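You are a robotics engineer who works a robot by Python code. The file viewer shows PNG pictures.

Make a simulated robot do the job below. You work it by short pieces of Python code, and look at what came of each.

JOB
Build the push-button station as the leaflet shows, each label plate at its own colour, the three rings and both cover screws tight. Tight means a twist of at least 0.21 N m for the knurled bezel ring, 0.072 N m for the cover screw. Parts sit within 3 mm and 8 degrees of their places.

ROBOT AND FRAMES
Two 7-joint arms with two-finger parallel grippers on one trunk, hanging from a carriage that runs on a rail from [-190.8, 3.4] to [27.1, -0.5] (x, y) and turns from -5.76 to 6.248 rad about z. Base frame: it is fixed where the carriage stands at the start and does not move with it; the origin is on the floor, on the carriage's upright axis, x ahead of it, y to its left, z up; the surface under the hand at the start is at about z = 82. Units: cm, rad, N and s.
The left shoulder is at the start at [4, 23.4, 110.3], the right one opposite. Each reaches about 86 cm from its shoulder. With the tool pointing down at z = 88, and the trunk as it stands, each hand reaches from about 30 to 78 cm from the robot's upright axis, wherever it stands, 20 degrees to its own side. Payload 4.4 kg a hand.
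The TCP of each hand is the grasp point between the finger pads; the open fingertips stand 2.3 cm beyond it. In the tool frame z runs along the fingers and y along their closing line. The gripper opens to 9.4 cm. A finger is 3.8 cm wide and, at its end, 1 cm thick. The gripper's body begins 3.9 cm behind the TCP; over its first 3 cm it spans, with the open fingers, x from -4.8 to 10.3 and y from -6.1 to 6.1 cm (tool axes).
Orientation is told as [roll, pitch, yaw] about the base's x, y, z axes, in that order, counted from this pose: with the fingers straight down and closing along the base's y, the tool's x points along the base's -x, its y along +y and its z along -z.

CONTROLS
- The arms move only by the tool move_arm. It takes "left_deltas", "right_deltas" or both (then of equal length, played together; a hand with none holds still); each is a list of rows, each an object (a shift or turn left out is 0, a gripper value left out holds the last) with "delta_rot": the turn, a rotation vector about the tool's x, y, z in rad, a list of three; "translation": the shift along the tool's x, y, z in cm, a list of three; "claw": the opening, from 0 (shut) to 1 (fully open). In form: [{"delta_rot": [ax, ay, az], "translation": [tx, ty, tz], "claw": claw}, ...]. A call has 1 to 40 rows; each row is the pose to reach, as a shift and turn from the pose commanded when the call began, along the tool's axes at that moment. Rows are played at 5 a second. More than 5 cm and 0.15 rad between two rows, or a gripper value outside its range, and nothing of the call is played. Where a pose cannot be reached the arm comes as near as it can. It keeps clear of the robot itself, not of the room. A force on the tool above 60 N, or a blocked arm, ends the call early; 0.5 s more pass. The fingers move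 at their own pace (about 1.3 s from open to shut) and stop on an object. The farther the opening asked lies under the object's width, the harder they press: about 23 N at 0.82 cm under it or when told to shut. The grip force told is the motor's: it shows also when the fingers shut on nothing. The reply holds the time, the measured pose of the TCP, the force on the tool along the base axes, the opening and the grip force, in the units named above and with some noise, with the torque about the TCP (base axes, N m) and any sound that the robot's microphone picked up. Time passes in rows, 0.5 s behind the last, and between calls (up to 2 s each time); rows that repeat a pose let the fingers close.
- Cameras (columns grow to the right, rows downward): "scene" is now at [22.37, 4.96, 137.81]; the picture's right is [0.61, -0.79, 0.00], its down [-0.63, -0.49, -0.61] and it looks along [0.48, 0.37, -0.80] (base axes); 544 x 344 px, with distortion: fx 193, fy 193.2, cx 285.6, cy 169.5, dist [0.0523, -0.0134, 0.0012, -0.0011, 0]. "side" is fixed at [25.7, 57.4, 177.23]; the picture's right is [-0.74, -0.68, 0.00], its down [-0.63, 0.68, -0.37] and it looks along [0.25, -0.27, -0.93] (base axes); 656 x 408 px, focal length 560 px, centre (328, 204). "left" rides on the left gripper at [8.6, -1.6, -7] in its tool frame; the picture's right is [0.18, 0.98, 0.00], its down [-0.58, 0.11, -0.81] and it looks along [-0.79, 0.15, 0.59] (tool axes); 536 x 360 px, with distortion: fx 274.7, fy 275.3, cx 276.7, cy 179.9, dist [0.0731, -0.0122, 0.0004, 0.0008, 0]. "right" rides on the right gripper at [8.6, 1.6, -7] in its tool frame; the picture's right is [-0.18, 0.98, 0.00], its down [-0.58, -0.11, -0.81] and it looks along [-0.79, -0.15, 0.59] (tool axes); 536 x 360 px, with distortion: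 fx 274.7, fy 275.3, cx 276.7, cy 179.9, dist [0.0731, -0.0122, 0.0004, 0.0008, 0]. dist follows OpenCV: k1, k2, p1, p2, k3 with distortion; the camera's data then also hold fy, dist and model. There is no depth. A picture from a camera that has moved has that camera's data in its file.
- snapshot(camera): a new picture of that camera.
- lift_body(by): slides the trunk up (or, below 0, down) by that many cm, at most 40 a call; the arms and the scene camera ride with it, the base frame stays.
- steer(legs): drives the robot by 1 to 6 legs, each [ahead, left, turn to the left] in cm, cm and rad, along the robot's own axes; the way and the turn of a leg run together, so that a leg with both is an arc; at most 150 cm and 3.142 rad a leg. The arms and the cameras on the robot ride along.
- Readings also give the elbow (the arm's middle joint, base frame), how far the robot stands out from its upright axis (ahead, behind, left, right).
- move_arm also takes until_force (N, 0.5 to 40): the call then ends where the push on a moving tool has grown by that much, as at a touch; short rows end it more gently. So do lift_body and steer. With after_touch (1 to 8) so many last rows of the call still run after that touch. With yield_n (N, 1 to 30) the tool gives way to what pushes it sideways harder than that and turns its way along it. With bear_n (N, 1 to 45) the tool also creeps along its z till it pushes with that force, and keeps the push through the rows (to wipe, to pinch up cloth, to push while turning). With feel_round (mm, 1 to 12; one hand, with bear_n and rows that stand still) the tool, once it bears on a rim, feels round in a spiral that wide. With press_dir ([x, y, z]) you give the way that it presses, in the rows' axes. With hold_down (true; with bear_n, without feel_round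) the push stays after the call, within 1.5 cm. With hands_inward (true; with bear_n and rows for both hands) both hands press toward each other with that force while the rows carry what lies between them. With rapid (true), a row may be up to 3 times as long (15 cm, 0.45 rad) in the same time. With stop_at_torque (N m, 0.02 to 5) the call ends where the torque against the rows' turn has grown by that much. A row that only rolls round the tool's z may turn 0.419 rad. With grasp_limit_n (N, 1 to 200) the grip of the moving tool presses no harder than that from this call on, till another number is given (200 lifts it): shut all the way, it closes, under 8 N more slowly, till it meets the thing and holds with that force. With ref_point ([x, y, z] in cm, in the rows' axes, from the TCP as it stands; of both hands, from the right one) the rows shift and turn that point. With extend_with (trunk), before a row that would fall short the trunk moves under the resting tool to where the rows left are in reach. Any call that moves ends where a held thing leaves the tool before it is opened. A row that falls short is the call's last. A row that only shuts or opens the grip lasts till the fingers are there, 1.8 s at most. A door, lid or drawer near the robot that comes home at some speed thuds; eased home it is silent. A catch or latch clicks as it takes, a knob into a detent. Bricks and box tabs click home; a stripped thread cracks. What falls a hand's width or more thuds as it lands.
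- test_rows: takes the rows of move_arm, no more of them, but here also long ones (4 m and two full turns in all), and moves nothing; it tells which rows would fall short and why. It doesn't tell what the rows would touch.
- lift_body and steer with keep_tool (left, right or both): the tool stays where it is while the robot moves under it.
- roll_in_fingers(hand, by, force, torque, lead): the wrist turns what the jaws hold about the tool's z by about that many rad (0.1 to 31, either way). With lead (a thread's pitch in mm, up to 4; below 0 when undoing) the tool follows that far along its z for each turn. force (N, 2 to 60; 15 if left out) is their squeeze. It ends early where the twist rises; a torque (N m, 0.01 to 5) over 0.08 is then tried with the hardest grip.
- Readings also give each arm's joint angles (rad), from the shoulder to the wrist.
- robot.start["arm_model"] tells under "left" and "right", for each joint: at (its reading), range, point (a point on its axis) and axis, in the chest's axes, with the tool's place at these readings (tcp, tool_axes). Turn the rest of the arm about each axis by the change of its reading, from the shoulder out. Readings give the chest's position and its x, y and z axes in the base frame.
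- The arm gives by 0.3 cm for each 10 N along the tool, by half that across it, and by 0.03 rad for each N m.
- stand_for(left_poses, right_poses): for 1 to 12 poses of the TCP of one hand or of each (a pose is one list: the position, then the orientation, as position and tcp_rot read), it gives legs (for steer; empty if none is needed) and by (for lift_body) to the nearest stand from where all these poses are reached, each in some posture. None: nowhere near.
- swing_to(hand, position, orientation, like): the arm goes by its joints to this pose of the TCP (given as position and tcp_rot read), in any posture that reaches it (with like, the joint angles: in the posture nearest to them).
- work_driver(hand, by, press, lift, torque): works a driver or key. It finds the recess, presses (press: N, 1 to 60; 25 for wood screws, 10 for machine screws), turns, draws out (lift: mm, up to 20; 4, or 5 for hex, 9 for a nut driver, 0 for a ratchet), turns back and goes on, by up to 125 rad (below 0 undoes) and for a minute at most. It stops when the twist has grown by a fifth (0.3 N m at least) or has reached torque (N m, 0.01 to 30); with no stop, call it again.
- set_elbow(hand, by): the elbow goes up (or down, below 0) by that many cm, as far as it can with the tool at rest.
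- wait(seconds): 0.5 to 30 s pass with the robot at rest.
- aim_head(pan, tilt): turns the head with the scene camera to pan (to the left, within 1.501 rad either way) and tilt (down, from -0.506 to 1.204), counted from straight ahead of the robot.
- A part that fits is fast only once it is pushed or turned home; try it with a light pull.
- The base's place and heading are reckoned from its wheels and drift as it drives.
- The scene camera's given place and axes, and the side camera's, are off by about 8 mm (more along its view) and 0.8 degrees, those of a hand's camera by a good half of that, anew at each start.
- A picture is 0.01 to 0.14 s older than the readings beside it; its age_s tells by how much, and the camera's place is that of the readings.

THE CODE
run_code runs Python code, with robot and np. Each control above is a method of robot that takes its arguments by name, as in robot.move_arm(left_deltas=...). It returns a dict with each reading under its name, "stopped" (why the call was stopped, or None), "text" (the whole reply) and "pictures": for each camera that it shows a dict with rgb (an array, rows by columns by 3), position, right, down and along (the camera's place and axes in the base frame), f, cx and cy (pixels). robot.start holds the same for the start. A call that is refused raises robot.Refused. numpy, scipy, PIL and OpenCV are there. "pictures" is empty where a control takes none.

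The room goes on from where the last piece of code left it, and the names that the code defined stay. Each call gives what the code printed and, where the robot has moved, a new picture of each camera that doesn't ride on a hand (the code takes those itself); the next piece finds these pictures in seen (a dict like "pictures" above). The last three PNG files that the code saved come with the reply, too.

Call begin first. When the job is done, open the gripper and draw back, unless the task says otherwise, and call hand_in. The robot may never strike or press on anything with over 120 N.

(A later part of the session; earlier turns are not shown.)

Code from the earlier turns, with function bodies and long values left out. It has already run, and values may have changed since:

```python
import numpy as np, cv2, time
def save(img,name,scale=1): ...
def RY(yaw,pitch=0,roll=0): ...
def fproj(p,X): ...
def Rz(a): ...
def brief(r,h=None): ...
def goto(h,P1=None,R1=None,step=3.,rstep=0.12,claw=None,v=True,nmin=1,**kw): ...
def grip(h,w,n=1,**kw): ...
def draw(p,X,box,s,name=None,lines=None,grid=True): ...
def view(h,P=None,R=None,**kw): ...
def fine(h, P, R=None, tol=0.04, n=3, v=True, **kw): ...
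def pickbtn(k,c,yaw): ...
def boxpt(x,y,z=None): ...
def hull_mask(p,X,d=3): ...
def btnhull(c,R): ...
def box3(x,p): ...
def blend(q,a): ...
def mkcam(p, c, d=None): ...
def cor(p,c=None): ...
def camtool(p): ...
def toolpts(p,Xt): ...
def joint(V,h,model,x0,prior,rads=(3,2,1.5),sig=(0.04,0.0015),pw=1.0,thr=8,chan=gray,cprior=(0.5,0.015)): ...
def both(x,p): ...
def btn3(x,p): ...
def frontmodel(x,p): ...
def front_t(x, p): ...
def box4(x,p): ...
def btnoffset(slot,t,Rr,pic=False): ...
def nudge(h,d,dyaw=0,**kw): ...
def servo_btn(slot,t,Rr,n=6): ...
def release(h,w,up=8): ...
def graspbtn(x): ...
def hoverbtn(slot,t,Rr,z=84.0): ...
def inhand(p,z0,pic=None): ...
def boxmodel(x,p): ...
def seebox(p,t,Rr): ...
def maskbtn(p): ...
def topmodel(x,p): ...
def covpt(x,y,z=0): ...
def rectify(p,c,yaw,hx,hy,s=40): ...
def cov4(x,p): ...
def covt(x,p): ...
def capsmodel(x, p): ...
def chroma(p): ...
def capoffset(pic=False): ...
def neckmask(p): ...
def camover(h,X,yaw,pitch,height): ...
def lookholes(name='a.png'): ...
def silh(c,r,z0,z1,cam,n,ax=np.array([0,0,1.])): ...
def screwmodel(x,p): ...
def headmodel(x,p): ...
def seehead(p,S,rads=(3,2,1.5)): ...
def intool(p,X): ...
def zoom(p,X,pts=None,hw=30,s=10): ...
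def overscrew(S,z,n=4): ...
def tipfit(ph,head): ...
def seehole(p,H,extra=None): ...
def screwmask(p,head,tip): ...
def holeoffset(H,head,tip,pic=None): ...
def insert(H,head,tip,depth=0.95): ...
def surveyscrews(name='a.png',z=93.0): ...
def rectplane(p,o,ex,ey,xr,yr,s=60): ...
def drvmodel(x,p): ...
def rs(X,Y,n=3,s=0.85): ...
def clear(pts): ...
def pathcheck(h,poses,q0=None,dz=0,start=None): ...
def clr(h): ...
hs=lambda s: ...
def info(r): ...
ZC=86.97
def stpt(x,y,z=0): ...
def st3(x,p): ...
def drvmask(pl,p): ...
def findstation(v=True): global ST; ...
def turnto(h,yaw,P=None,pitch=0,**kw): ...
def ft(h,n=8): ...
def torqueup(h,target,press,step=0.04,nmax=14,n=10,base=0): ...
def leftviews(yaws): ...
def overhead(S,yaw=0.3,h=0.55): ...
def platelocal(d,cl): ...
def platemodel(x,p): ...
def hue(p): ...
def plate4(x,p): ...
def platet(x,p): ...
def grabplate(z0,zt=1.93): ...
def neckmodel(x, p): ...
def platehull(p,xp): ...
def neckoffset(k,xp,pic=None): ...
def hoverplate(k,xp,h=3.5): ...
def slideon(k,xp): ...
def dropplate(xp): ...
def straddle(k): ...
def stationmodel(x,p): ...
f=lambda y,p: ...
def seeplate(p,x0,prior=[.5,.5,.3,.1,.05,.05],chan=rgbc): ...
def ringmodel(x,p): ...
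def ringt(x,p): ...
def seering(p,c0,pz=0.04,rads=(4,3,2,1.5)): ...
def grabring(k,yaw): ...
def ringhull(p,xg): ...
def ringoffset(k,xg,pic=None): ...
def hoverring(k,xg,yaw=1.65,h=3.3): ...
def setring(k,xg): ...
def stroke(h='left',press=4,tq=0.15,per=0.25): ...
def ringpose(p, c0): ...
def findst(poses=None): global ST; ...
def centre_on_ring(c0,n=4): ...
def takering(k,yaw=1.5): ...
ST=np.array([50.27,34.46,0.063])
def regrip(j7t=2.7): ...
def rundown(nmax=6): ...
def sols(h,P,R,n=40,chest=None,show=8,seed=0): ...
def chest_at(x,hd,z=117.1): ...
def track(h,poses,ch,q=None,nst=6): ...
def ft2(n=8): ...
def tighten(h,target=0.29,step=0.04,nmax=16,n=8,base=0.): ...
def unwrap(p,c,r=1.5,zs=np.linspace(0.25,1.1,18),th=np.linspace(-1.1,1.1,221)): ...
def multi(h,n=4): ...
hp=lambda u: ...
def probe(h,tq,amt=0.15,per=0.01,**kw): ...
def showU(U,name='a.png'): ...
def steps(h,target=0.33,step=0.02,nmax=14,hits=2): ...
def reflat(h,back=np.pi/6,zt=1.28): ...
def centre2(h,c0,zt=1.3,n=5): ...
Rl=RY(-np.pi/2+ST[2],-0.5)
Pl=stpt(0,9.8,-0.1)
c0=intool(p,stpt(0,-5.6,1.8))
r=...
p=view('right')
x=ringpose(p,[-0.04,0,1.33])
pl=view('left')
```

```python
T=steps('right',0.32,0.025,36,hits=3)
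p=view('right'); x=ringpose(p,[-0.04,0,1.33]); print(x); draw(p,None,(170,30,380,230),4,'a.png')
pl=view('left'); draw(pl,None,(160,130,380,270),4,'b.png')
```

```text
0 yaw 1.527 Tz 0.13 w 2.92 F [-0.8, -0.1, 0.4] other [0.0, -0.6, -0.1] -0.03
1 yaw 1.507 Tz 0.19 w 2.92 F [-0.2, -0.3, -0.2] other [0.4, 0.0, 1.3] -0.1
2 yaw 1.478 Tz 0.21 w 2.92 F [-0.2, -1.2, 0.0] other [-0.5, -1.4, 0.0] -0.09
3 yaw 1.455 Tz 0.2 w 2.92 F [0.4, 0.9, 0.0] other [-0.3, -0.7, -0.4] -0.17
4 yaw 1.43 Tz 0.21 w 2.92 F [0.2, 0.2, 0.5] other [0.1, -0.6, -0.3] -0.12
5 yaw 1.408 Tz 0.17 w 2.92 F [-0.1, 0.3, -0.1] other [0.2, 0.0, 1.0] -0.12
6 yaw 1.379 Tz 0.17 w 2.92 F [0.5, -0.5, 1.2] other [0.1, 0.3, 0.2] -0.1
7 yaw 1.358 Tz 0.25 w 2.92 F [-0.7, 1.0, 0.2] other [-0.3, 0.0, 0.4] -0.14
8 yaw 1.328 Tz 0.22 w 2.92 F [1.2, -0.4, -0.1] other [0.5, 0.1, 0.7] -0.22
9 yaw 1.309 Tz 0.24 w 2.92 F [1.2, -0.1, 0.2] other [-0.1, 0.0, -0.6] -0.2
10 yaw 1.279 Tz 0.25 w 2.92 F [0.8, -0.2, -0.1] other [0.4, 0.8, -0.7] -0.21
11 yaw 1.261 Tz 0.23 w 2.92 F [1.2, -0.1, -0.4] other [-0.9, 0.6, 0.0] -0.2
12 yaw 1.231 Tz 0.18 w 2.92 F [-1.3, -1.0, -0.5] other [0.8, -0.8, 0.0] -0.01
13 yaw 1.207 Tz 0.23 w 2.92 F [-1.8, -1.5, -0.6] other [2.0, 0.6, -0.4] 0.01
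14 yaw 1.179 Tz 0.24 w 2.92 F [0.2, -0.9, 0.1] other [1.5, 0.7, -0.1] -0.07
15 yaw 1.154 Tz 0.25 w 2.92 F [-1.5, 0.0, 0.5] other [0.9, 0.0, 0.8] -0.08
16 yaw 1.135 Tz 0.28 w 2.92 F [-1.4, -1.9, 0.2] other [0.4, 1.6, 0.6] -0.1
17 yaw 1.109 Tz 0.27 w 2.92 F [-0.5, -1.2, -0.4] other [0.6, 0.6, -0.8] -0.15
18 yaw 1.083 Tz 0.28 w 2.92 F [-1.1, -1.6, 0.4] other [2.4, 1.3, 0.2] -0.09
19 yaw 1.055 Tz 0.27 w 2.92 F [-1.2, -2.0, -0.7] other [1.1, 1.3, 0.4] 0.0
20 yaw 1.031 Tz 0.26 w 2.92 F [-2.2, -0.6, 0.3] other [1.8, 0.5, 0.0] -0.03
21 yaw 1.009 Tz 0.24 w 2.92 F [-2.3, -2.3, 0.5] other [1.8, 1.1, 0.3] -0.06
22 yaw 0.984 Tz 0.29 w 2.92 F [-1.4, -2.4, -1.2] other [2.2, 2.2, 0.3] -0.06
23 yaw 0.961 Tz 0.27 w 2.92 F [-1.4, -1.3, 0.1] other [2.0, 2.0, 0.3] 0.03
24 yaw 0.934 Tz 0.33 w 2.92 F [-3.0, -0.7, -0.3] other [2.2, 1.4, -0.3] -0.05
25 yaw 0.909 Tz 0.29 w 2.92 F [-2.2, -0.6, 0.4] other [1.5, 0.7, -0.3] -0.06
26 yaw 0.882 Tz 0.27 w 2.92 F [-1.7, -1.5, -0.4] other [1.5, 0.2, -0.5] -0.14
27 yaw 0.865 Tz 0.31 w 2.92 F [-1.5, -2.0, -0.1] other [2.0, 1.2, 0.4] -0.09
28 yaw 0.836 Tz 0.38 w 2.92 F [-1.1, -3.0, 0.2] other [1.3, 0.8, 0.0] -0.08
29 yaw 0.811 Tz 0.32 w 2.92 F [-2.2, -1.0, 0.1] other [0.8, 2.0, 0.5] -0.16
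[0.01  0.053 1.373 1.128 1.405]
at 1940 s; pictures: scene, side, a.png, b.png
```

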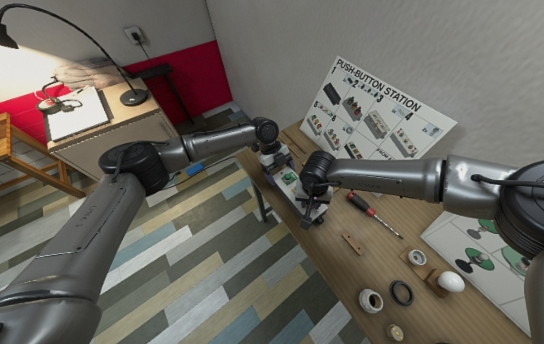

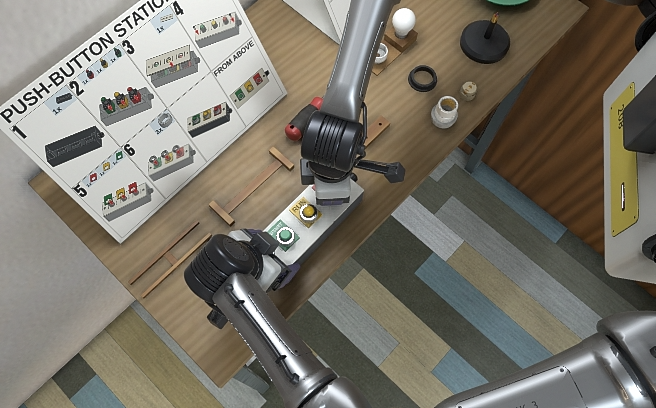

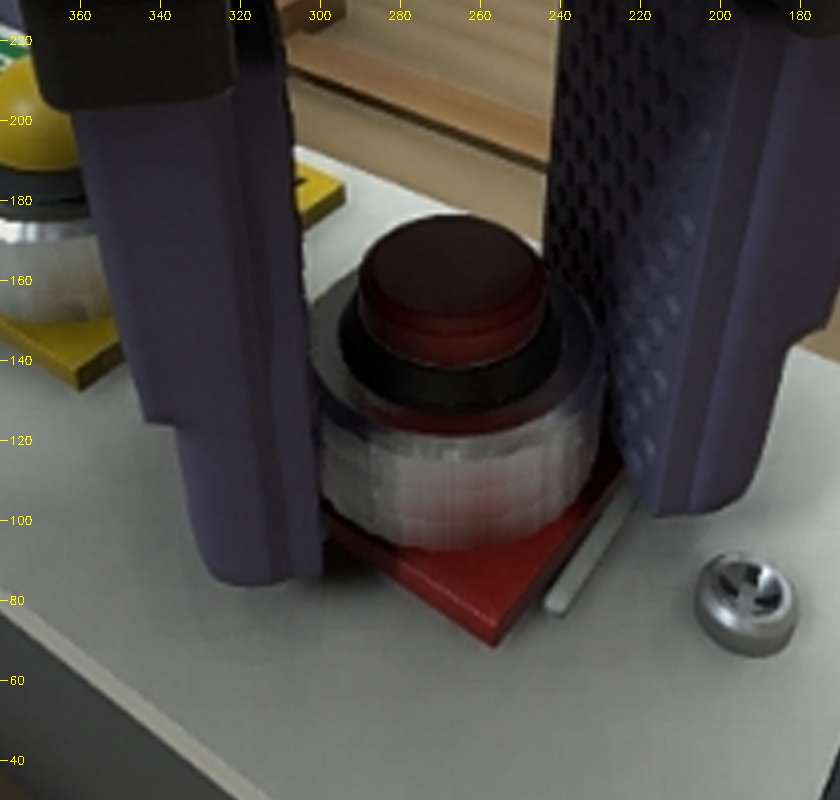

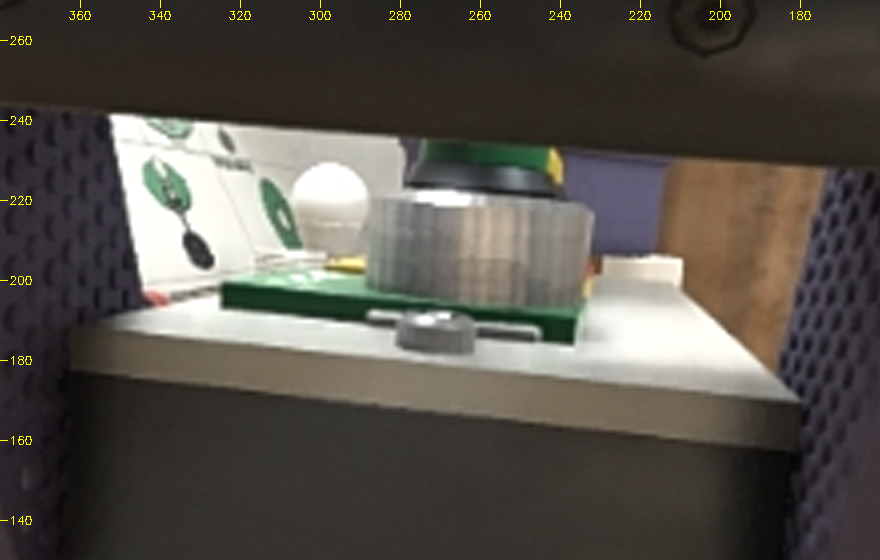

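```python
grip('right',4.0); nudge('right',[0,0,1],until_force=4); nudge('right',[0,0,7]); grip('right',9.4)
r=goto('right',[52,6,110],RY(1.2),step=2.5,until_force=8); clr('right')
grip('left',9.4); r=goto('left',Pl-Rl[:,2]*12,Rl,step=1.5,until_force=5)
V=findst([((0,5,10),(-1.3,0.2,0)),((-1,0,10),(0.1,0.25,0)),((0,-4,10),(1.3,0.2,0))])
p=view('left',stpt(-3,0,9),RY(0.0,0.45)); draw(p,None,(60,0,500,260),2.5,'a.png',grid=False)
p=view('left',stpt(-2,0,7),RY(0.0,-0.15)); draw(p,None,(60,0,500,260),2.5,'b.png',grid=False)
```

```text
right [51.8, 5.91, 109.91] [0.004, -0.006, 1.191] F [-0.5, -0.7, -0.5] T [0.0, -0.01, 0.0] w 9.4 g 0.0
right q [2.201, 0.771, -2.011, 2.278, -1.215, 1.307, -2.4] elbow [60.34, -24.88, 133.49] clear [27. 27. 12. 24.]
left [50.05, 49.83, 97.6] [0.001, -0.499, -1.559] F [0.4, -0.2, -0.2] T [0.0, 0.01, 0.01] w 9.39 g 0.0
n [68, 42, 41] med [0.26, 0.31, 1.17]
station [49.998 34.184  0.006] [-0.141 -0.098 -0.007]
at 1975 s; pictures: scene, side, a.png, b.png
```

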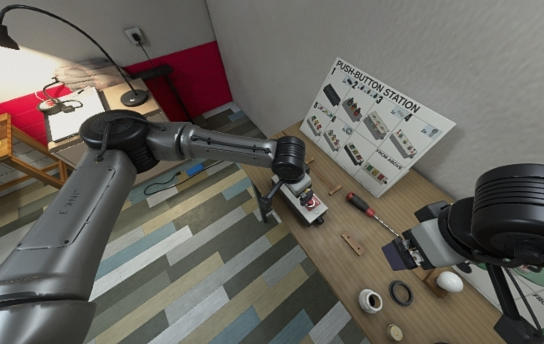

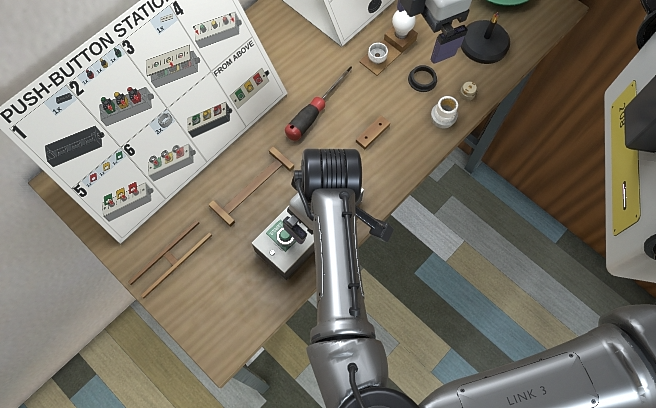

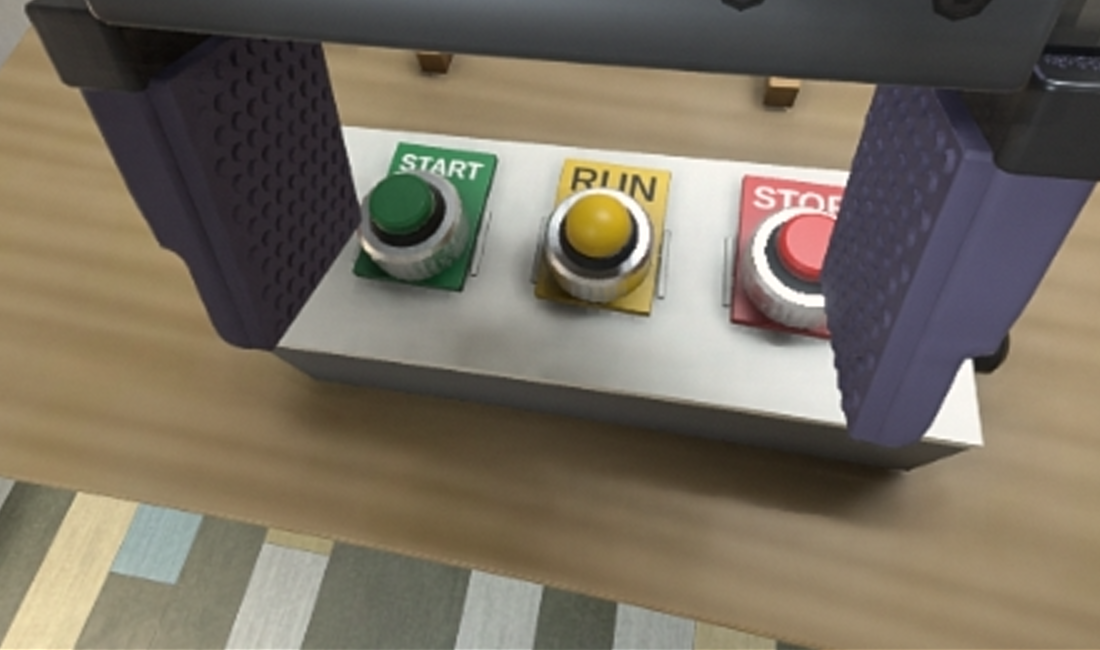

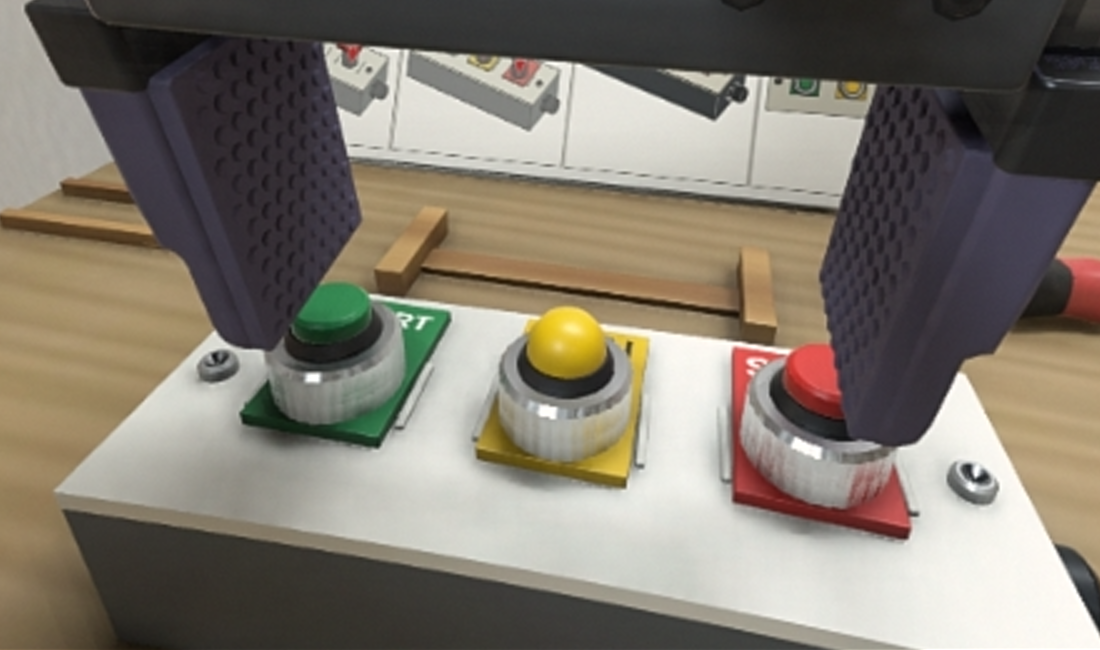

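```python
goto('left',stpt(-2,0,12),RY(0,0.2),v=False,until_force=5)
p=view('left',stpt(-1,0,17),RY(0.0,0.8),until_force=5); pc=cor(p)
xs=np.linspace(5.5,-5.5,441); ys=np.linspace(12,-13,1001); Y,X=np.meshgrid(ys,xs)
W=(np.stack([X,Y,np.full_like(X,0.3)],-1).reshape(-1,3)@Rz(ST[2]).T)+[ST[0],ST[1],ZC]
uv=fproj(pc,W).reshape(441,1001,2).astype(np.float32)
im=cv2.remap(p['rgb'],uv[...,0],uv[...,1],cv2.INTER_CUBIC)
for k in (1,0,-1):
    for dy in (-1.9,1.9):
        u=int((12-(k*5.6+dy))*40); cv2.line(im,(u,60),(u,330),(255,0,255),1)
save(im,'a.png')
goto('left',[38,48,112],RY(0.3),step=3,until_force=8); clr('left')
s=robot.snapshot(camera='side'); s=s['pictures']['side'] if 'pictures' in s else s
save(cv2.resize(s['rgb'][0:300,0:420],None,fx=3,fy=3,interpolation=cv2.INTER_CUBIC),'b.png')
s0=robot.start['pictures']['side']['rgb']; save(np.vstack([s0,s['rgb']]),'c.png')
```

```text
left [37.98, 47.79, 112.02] [-0.001, 0.003, 0.3] F [0.2, 0.5, 0.3] T [0.02, -0.01, 0.0] w 9.39 g 0.1
left q [2.121, 0.874, -2.002, 1.902, 1.899, -1.471, 0.665] elbow [6.5, 56.82, 130.36] clear [44. 51. 70. 30.]
at 1989 s; pictures: scene, side, a.png, b.png, c.png
```

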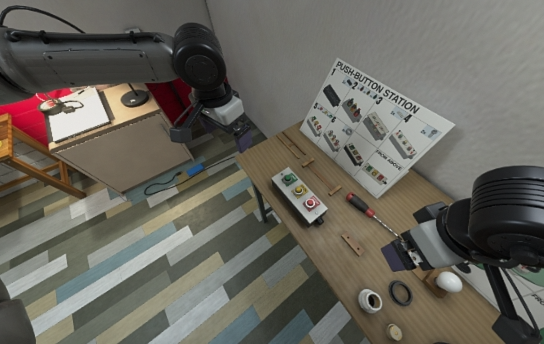

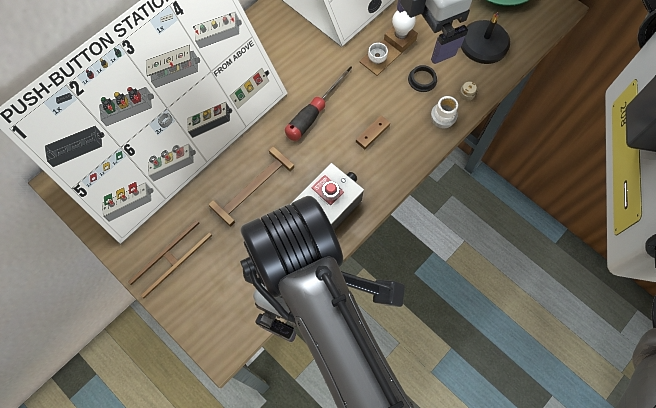

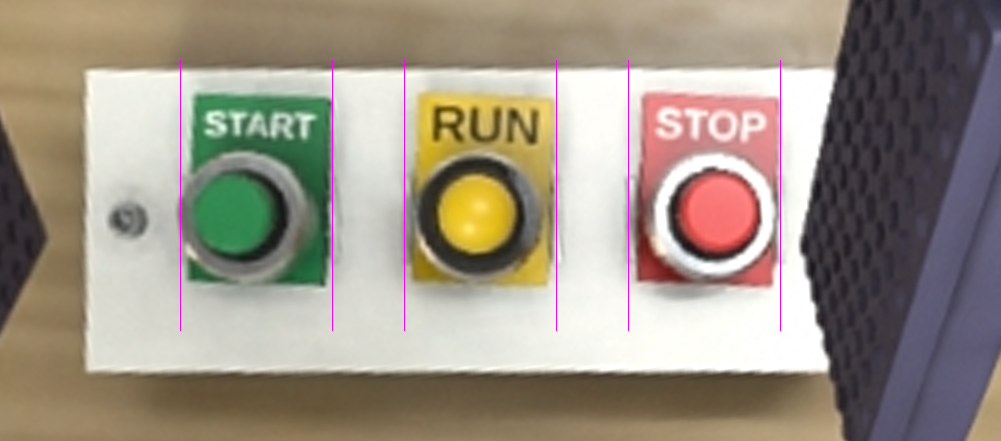

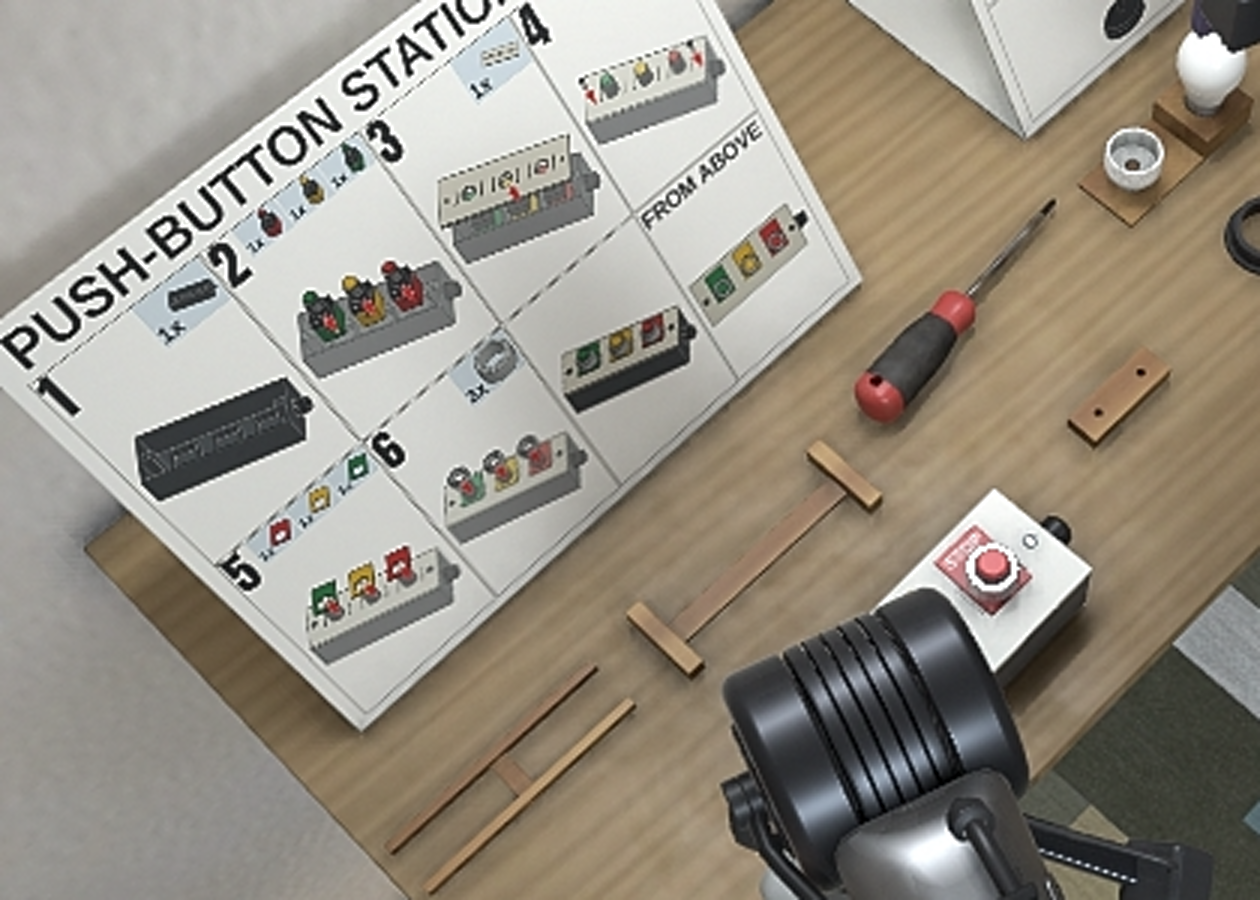

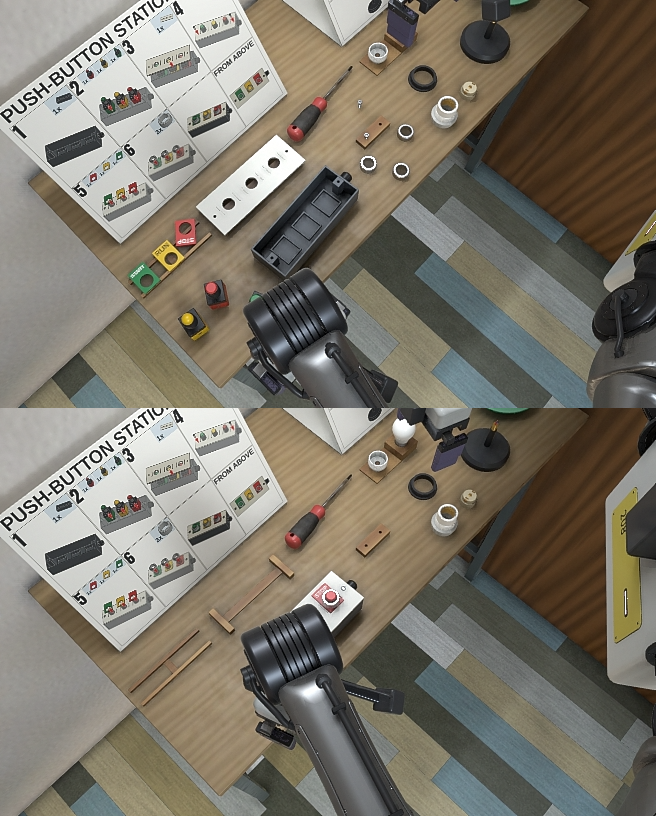

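Request:
hand_in()

```text
Handed in.
```

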